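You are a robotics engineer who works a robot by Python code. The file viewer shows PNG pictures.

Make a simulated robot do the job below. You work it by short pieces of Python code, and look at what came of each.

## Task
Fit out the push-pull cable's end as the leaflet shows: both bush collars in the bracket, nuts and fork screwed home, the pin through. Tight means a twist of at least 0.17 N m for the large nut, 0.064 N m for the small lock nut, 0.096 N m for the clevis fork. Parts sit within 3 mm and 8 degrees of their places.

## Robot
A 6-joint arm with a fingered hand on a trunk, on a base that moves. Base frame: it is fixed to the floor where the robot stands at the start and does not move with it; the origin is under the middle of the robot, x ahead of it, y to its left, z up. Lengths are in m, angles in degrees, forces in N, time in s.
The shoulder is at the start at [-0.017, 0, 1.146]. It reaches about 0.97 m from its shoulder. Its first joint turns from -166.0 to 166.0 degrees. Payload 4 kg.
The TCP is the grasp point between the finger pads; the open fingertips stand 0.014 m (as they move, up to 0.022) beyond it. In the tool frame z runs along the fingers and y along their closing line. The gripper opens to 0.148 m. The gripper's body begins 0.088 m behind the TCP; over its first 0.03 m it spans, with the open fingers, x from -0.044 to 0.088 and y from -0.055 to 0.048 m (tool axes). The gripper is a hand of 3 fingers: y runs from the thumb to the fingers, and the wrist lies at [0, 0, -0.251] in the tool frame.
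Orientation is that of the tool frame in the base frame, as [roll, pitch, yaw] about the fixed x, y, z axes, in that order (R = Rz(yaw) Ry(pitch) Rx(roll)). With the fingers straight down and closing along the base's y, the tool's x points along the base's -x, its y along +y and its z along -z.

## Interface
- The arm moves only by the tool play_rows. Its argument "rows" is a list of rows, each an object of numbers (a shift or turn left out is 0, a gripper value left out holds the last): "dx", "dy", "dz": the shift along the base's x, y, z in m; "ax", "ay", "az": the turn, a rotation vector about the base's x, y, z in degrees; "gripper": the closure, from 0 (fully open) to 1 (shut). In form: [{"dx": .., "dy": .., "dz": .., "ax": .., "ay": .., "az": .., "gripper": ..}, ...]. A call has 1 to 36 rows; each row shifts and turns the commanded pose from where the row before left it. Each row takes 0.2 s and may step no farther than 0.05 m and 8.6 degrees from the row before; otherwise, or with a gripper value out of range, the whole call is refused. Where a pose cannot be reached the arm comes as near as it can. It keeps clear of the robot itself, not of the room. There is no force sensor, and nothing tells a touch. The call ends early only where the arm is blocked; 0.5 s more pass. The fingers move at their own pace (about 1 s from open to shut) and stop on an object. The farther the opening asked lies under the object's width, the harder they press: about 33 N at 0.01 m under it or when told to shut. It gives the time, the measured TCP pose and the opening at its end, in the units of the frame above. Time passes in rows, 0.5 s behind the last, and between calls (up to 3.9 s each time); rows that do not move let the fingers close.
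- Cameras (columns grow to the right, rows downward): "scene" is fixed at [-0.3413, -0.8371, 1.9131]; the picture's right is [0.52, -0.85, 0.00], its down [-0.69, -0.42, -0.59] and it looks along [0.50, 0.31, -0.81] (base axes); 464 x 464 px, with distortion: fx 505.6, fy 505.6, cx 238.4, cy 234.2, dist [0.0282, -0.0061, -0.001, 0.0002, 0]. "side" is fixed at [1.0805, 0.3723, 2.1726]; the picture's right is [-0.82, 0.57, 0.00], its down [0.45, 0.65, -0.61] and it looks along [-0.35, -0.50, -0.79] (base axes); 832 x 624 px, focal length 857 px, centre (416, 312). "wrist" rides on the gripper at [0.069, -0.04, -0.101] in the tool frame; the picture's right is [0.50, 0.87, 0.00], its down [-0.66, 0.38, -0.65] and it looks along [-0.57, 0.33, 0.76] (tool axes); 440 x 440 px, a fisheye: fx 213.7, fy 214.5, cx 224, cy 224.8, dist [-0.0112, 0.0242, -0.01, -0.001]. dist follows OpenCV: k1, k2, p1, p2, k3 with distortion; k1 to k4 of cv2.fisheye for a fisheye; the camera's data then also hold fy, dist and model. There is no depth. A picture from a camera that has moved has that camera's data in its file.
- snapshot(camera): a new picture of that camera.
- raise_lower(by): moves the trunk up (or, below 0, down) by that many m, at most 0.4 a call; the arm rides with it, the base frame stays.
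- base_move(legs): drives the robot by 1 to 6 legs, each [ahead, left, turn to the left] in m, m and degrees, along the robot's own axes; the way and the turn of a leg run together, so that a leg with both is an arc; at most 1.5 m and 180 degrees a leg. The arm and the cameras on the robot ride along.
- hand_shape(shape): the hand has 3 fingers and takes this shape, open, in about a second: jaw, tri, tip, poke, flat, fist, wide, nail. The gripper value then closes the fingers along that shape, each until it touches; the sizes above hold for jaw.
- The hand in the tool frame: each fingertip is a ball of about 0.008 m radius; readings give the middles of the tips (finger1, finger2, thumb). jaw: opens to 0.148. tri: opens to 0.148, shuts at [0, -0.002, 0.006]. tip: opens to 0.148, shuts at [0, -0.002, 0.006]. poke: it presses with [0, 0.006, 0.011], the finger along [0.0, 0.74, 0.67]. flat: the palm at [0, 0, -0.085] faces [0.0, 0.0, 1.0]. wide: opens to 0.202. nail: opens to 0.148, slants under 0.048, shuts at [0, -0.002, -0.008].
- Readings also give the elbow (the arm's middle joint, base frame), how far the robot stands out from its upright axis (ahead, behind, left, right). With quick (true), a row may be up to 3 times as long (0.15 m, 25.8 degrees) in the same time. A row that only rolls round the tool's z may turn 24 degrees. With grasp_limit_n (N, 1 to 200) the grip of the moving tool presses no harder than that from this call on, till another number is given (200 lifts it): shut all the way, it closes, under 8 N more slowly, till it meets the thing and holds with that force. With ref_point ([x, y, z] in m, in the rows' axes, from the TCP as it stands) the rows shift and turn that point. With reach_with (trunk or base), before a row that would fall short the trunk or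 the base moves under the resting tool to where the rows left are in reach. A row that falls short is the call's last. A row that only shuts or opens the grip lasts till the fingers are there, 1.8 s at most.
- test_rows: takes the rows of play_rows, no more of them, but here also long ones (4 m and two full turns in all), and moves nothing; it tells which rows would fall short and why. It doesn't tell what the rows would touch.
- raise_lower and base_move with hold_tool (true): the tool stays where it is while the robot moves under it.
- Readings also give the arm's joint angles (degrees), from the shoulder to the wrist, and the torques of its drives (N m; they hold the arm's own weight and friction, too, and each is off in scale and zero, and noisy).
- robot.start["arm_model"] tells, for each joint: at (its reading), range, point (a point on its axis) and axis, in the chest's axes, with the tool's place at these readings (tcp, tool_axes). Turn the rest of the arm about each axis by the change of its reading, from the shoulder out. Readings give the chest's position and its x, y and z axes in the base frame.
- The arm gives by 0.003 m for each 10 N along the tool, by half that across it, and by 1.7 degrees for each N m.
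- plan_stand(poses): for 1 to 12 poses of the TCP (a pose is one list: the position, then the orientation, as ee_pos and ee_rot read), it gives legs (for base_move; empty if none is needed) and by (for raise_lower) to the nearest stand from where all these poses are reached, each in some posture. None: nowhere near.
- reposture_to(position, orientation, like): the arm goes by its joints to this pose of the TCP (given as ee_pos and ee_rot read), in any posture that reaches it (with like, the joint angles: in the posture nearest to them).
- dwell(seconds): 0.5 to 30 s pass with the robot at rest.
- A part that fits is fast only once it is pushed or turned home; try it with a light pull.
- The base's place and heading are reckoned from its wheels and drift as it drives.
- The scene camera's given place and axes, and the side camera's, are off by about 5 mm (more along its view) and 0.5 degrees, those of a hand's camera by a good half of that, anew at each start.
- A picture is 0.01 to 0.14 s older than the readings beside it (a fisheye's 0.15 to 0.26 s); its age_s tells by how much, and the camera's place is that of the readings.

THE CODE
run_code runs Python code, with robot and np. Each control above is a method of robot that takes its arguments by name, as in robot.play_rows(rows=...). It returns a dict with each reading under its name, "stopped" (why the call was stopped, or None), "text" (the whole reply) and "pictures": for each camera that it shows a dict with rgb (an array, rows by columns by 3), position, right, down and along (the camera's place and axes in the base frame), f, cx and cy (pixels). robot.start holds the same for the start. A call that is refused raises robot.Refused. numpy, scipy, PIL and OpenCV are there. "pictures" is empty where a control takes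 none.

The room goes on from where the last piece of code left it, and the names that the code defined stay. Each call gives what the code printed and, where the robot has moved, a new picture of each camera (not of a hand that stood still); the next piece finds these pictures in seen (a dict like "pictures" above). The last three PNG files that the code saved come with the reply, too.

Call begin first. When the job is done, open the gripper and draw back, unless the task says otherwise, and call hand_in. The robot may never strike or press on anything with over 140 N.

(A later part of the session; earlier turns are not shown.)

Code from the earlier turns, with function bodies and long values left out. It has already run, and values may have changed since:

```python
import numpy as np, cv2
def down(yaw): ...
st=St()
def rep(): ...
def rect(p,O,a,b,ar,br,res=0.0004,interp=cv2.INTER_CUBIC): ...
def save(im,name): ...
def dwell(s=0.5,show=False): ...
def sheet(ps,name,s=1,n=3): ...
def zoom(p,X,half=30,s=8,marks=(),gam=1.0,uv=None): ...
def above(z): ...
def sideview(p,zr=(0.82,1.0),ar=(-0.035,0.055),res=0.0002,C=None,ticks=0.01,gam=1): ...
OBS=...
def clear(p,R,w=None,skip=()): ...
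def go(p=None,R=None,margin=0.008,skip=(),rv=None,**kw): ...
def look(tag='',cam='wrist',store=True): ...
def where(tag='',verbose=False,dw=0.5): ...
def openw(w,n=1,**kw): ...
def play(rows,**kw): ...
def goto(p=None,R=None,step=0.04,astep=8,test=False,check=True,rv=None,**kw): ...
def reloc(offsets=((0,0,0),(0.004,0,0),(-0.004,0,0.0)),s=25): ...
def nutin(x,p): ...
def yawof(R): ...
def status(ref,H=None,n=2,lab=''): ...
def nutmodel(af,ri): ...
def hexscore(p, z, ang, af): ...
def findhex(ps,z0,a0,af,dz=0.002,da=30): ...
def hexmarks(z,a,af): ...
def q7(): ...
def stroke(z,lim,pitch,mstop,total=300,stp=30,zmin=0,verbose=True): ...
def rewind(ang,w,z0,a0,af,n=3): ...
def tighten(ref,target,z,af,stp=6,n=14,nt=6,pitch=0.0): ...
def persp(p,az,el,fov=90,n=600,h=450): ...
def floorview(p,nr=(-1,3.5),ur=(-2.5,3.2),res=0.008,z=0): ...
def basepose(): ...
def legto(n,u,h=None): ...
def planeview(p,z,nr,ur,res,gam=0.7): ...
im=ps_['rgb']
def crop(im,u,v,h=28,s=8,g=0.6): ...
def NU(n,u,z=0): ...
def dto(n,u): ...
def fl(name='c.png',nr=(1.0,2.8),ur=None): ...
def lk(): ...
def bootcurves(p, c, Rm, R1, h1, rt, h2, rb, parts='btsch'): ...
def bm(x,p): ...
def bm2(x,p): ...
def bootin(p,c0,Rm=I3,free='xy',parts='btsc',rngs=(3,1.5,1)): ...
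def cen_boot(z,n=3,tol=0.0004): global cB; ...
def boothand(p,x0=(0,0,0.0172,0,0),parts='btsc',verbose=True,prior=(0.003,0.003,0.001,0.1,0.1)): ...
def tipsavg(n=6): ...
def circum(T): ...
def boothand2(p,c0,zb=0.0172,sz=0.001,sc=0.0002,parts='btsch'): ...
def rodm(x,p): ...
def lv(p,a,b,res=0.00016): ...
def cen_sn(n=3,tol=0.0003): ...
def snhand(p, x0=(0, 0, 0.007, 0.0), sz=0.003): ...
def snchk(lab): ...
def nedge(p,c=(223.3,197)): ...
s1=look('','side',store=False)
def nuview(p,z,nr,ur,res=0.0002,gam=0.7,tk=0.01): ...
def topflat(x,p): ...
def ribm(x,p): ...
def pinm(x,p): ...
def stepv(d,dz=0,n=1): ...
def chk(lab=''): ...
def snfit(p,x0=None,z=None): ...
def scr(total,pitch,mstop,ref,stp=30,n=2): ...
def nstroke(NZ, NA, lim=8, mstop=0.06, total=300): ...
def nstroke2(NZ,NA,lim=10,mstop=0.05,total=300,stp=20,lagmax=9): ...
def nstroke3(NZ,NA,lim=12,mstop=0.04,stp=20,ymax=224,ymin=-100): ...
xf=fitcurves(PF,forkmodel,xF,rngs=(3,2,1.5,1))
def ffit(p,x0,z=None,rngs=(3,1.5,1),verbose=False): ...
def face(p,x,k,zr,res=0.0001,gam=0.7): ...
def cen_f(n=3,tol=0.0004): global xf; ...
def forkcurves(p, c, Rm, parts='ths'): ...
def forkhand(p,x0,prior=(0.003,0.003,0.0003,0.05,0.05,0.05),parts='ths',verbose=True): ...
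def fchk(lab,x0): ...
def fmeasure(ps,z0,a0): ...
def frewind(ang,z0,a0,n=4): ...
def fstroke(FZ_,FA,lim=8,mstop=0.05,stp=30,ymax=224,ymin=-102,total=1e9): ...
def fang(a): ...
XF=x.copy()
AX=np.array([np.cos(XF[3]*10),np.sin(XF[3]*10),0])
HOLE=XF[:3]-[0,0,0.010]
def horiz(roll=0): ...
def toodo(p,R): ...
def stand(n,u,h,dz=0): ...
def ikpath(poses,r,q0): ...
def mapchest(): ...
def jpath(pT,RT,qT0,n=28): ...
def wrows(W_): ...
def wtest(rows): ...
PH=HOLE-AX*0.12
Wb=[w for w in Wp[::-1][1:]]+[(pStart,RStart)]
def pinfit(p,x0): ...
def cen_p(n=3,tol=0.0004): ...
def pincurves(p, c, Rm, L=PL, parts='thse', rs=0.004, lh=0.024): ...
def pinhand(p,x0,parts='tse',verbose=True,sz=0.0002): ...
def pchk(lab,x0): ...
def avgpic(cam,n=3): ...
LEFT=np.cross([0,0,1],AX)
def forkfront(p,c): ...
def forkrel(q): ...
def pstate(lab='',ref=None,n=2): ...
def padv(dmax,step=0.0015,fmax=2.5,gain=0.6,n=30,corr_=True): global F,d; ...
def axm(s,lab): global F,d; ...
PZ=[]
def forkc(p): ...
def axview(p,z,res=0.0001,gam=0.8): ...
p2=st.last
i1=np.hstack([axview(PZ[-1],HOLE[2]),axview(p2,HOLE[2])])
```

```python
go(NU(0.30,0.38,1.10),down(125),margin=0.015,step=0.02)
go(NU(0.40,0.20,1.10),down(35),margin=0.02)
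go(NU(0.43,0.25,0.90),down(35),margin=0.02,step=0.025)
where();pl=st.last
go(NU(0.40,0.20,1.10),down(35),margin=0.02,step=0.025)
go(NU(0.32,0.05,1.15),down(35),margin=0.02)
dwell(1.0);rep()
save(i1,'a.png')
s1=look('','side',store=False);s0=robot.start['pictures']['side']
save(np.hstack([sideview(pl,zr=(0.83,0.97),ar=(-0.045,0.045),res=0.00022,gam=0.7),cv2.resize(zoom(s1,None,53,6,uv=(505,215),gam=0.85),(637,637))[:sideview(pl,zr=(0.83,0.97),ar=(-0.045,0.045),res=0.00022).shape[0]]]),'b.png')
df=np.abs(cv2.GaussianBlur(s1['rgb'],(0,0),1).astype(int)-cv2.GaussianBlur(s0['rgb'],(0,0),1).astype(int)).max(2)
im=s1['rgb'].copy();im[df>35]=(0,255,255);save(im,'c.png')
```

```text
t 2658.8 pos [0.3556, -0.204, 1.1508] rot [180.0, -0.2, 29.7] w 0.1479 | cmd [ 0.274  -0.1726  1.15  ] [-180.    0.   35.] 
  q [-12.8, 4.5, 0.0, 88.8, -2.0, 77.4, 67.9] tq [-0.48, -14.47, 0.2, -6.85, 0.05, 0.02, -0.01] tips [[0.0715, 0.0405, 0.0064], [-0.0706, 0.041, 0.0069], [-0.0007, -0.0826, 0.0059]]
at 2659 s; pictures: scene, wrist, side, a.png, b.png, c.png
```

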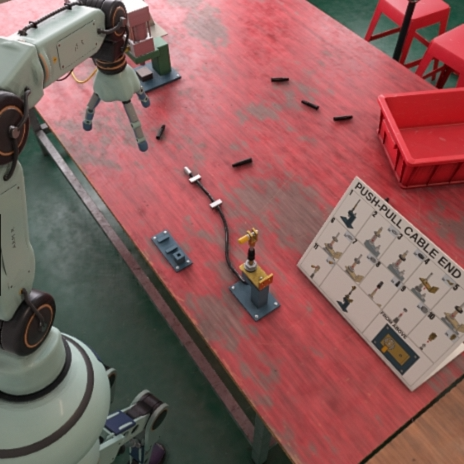

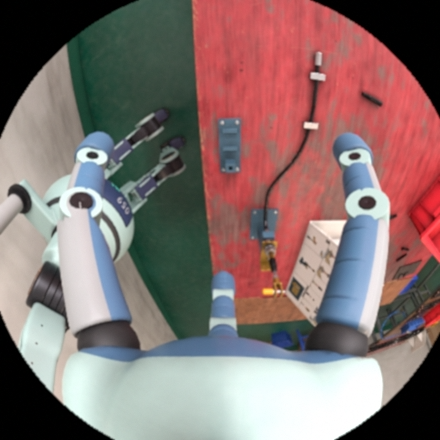

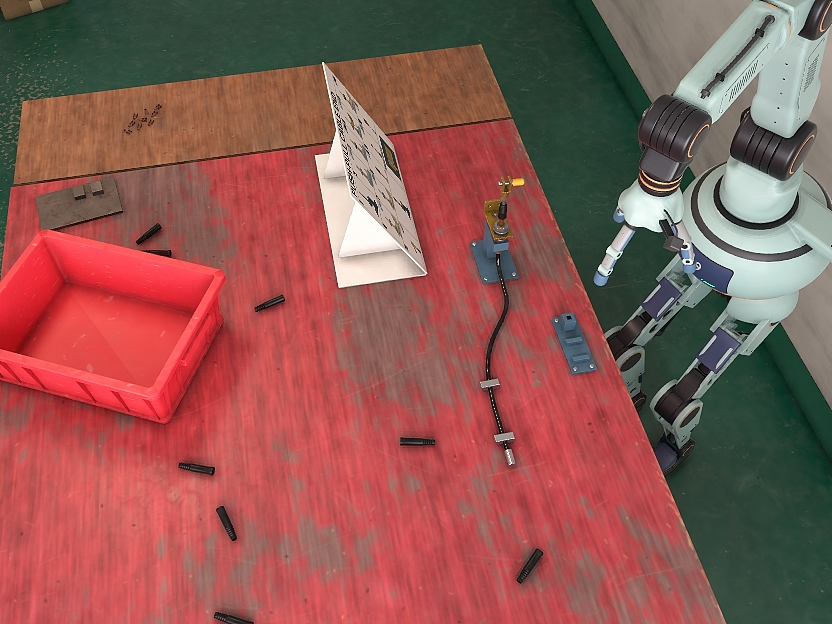

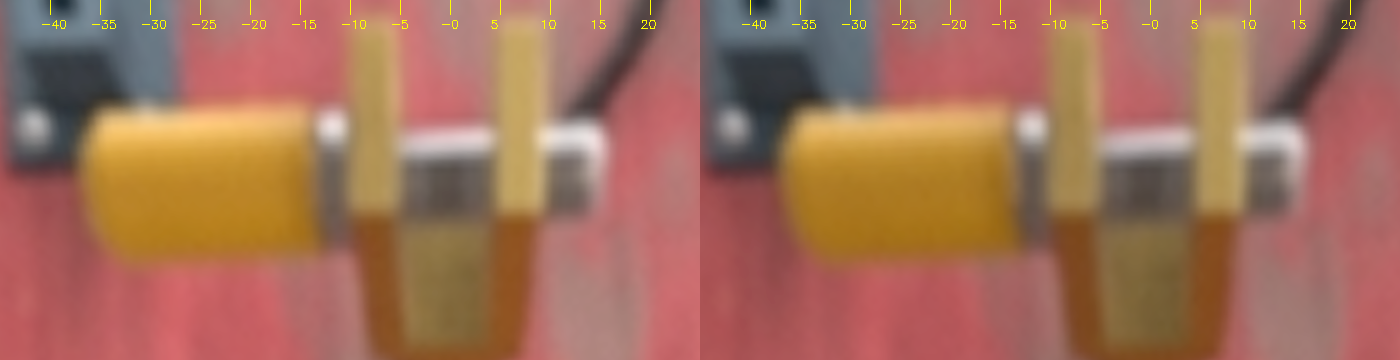

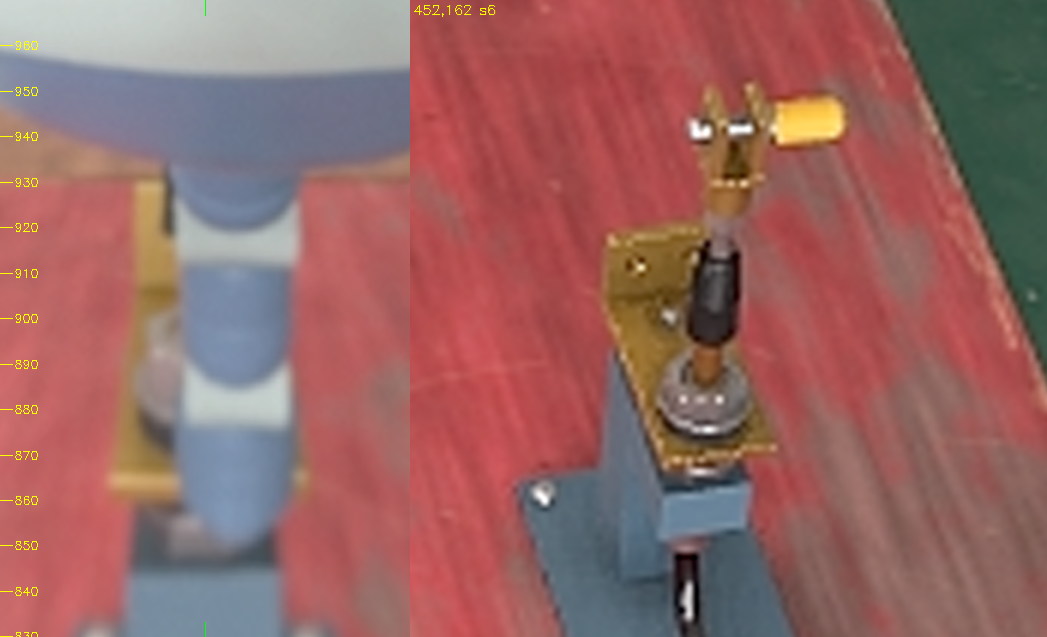

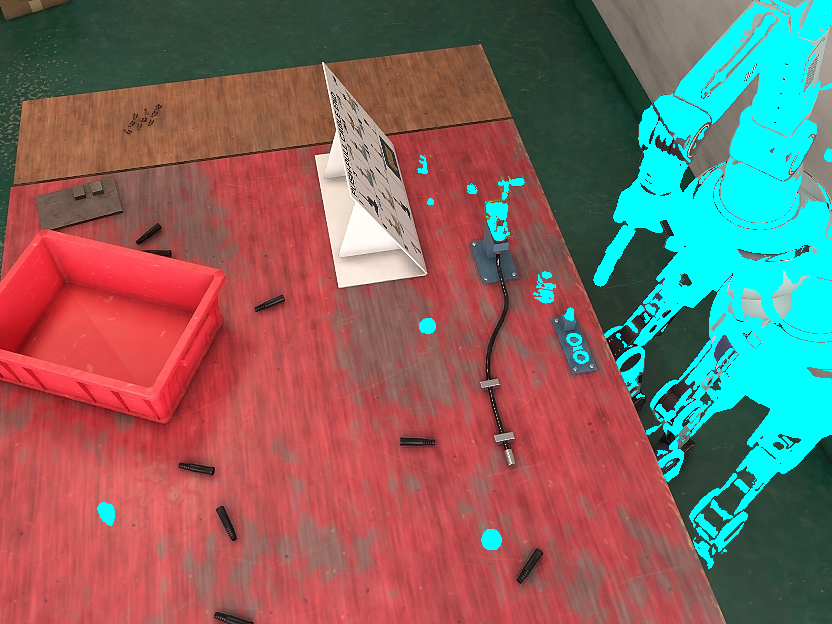

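```python
from PIL import Image
r = robot.dwell(seconds=1.0)
print(r['text'][:800])
for c in ['side','scene','wrist']:
    s = robot.snapshot(camera=c)
    p = s['pictures'][c]
    Image.fromarray(np.asarray(p['rgb']).astype('uint8')).save(f'final_{c}.png')
```

```text
time: 2659.8
ee_pos: [0.3556, -0.2039, 1.1508]
ee_rot: [180.0, -0.2, 29.7]
grip_width: 0.1479
shape: tri
fingertips: [[0.0715, 0.0405, 0.0064], [-0.0706, 0.041, 0.0069], [-0.0007, -0.0826, 0.0059]]
joint angles: [-12.8, 4.5, 0.0, 88.8, -2.0, 77.4, 67.9]
joint torques: [-0.29, -14.32, -0.02, -6.84, 0.04, 0.01, 0.03]
elbow: [0.0108, -0.2493, 1.4393]
trunk travel left (down, up): [-0.237, 0.08]
robot x, y, heading: [-0.0814, -0.2569, -5.2]
stands out: [0.522, 0.298, 0.348, 0.26]
chest position: [-0.1431, -0.2501, 1.0897]
chest axes: [[0.9825, -0.0912, -0.1625], [0.0924, 0.9957, 0.0], [0.1618, -0.015, 0.9867]]
at 2660 s; pictures: scene, wrist, side, final_side.png, final_scene.png, final_wrist.png
```

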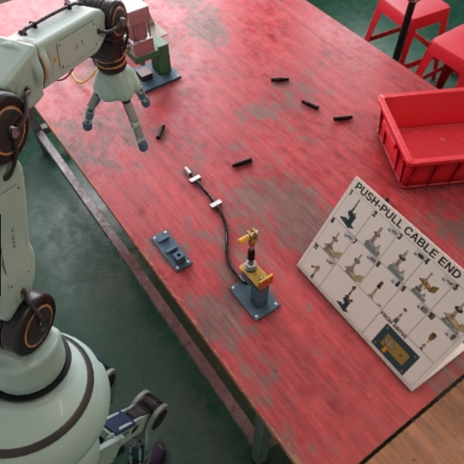

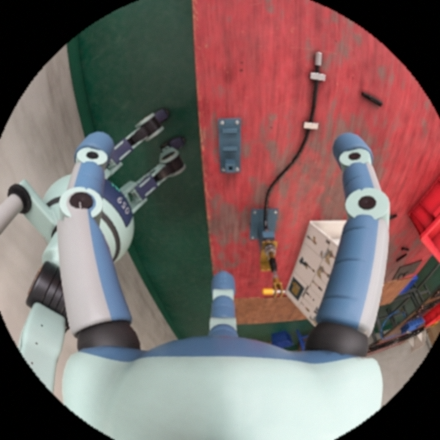

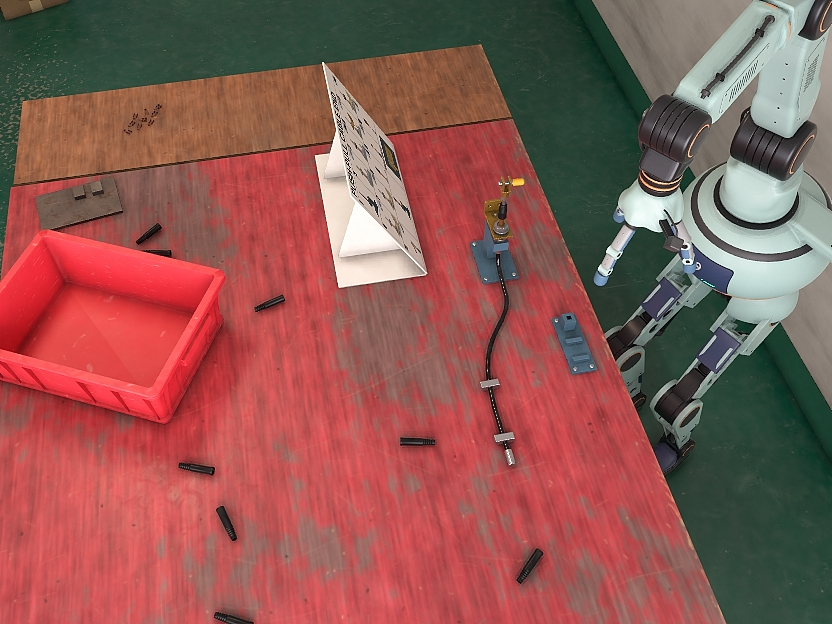

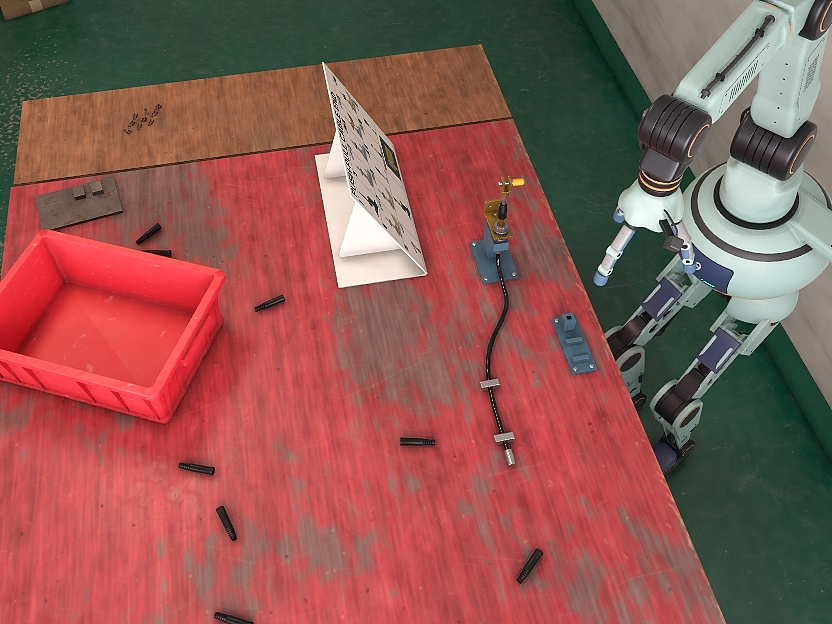

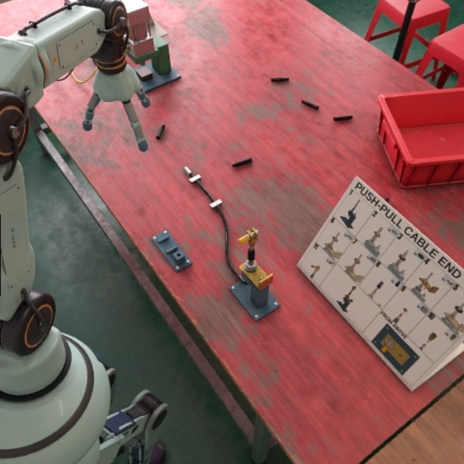

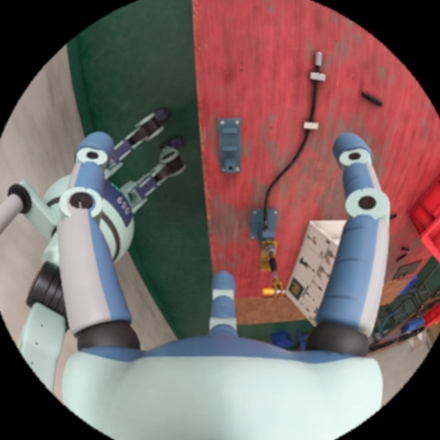

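Request:
hand_in()

```text
Handed in.
```

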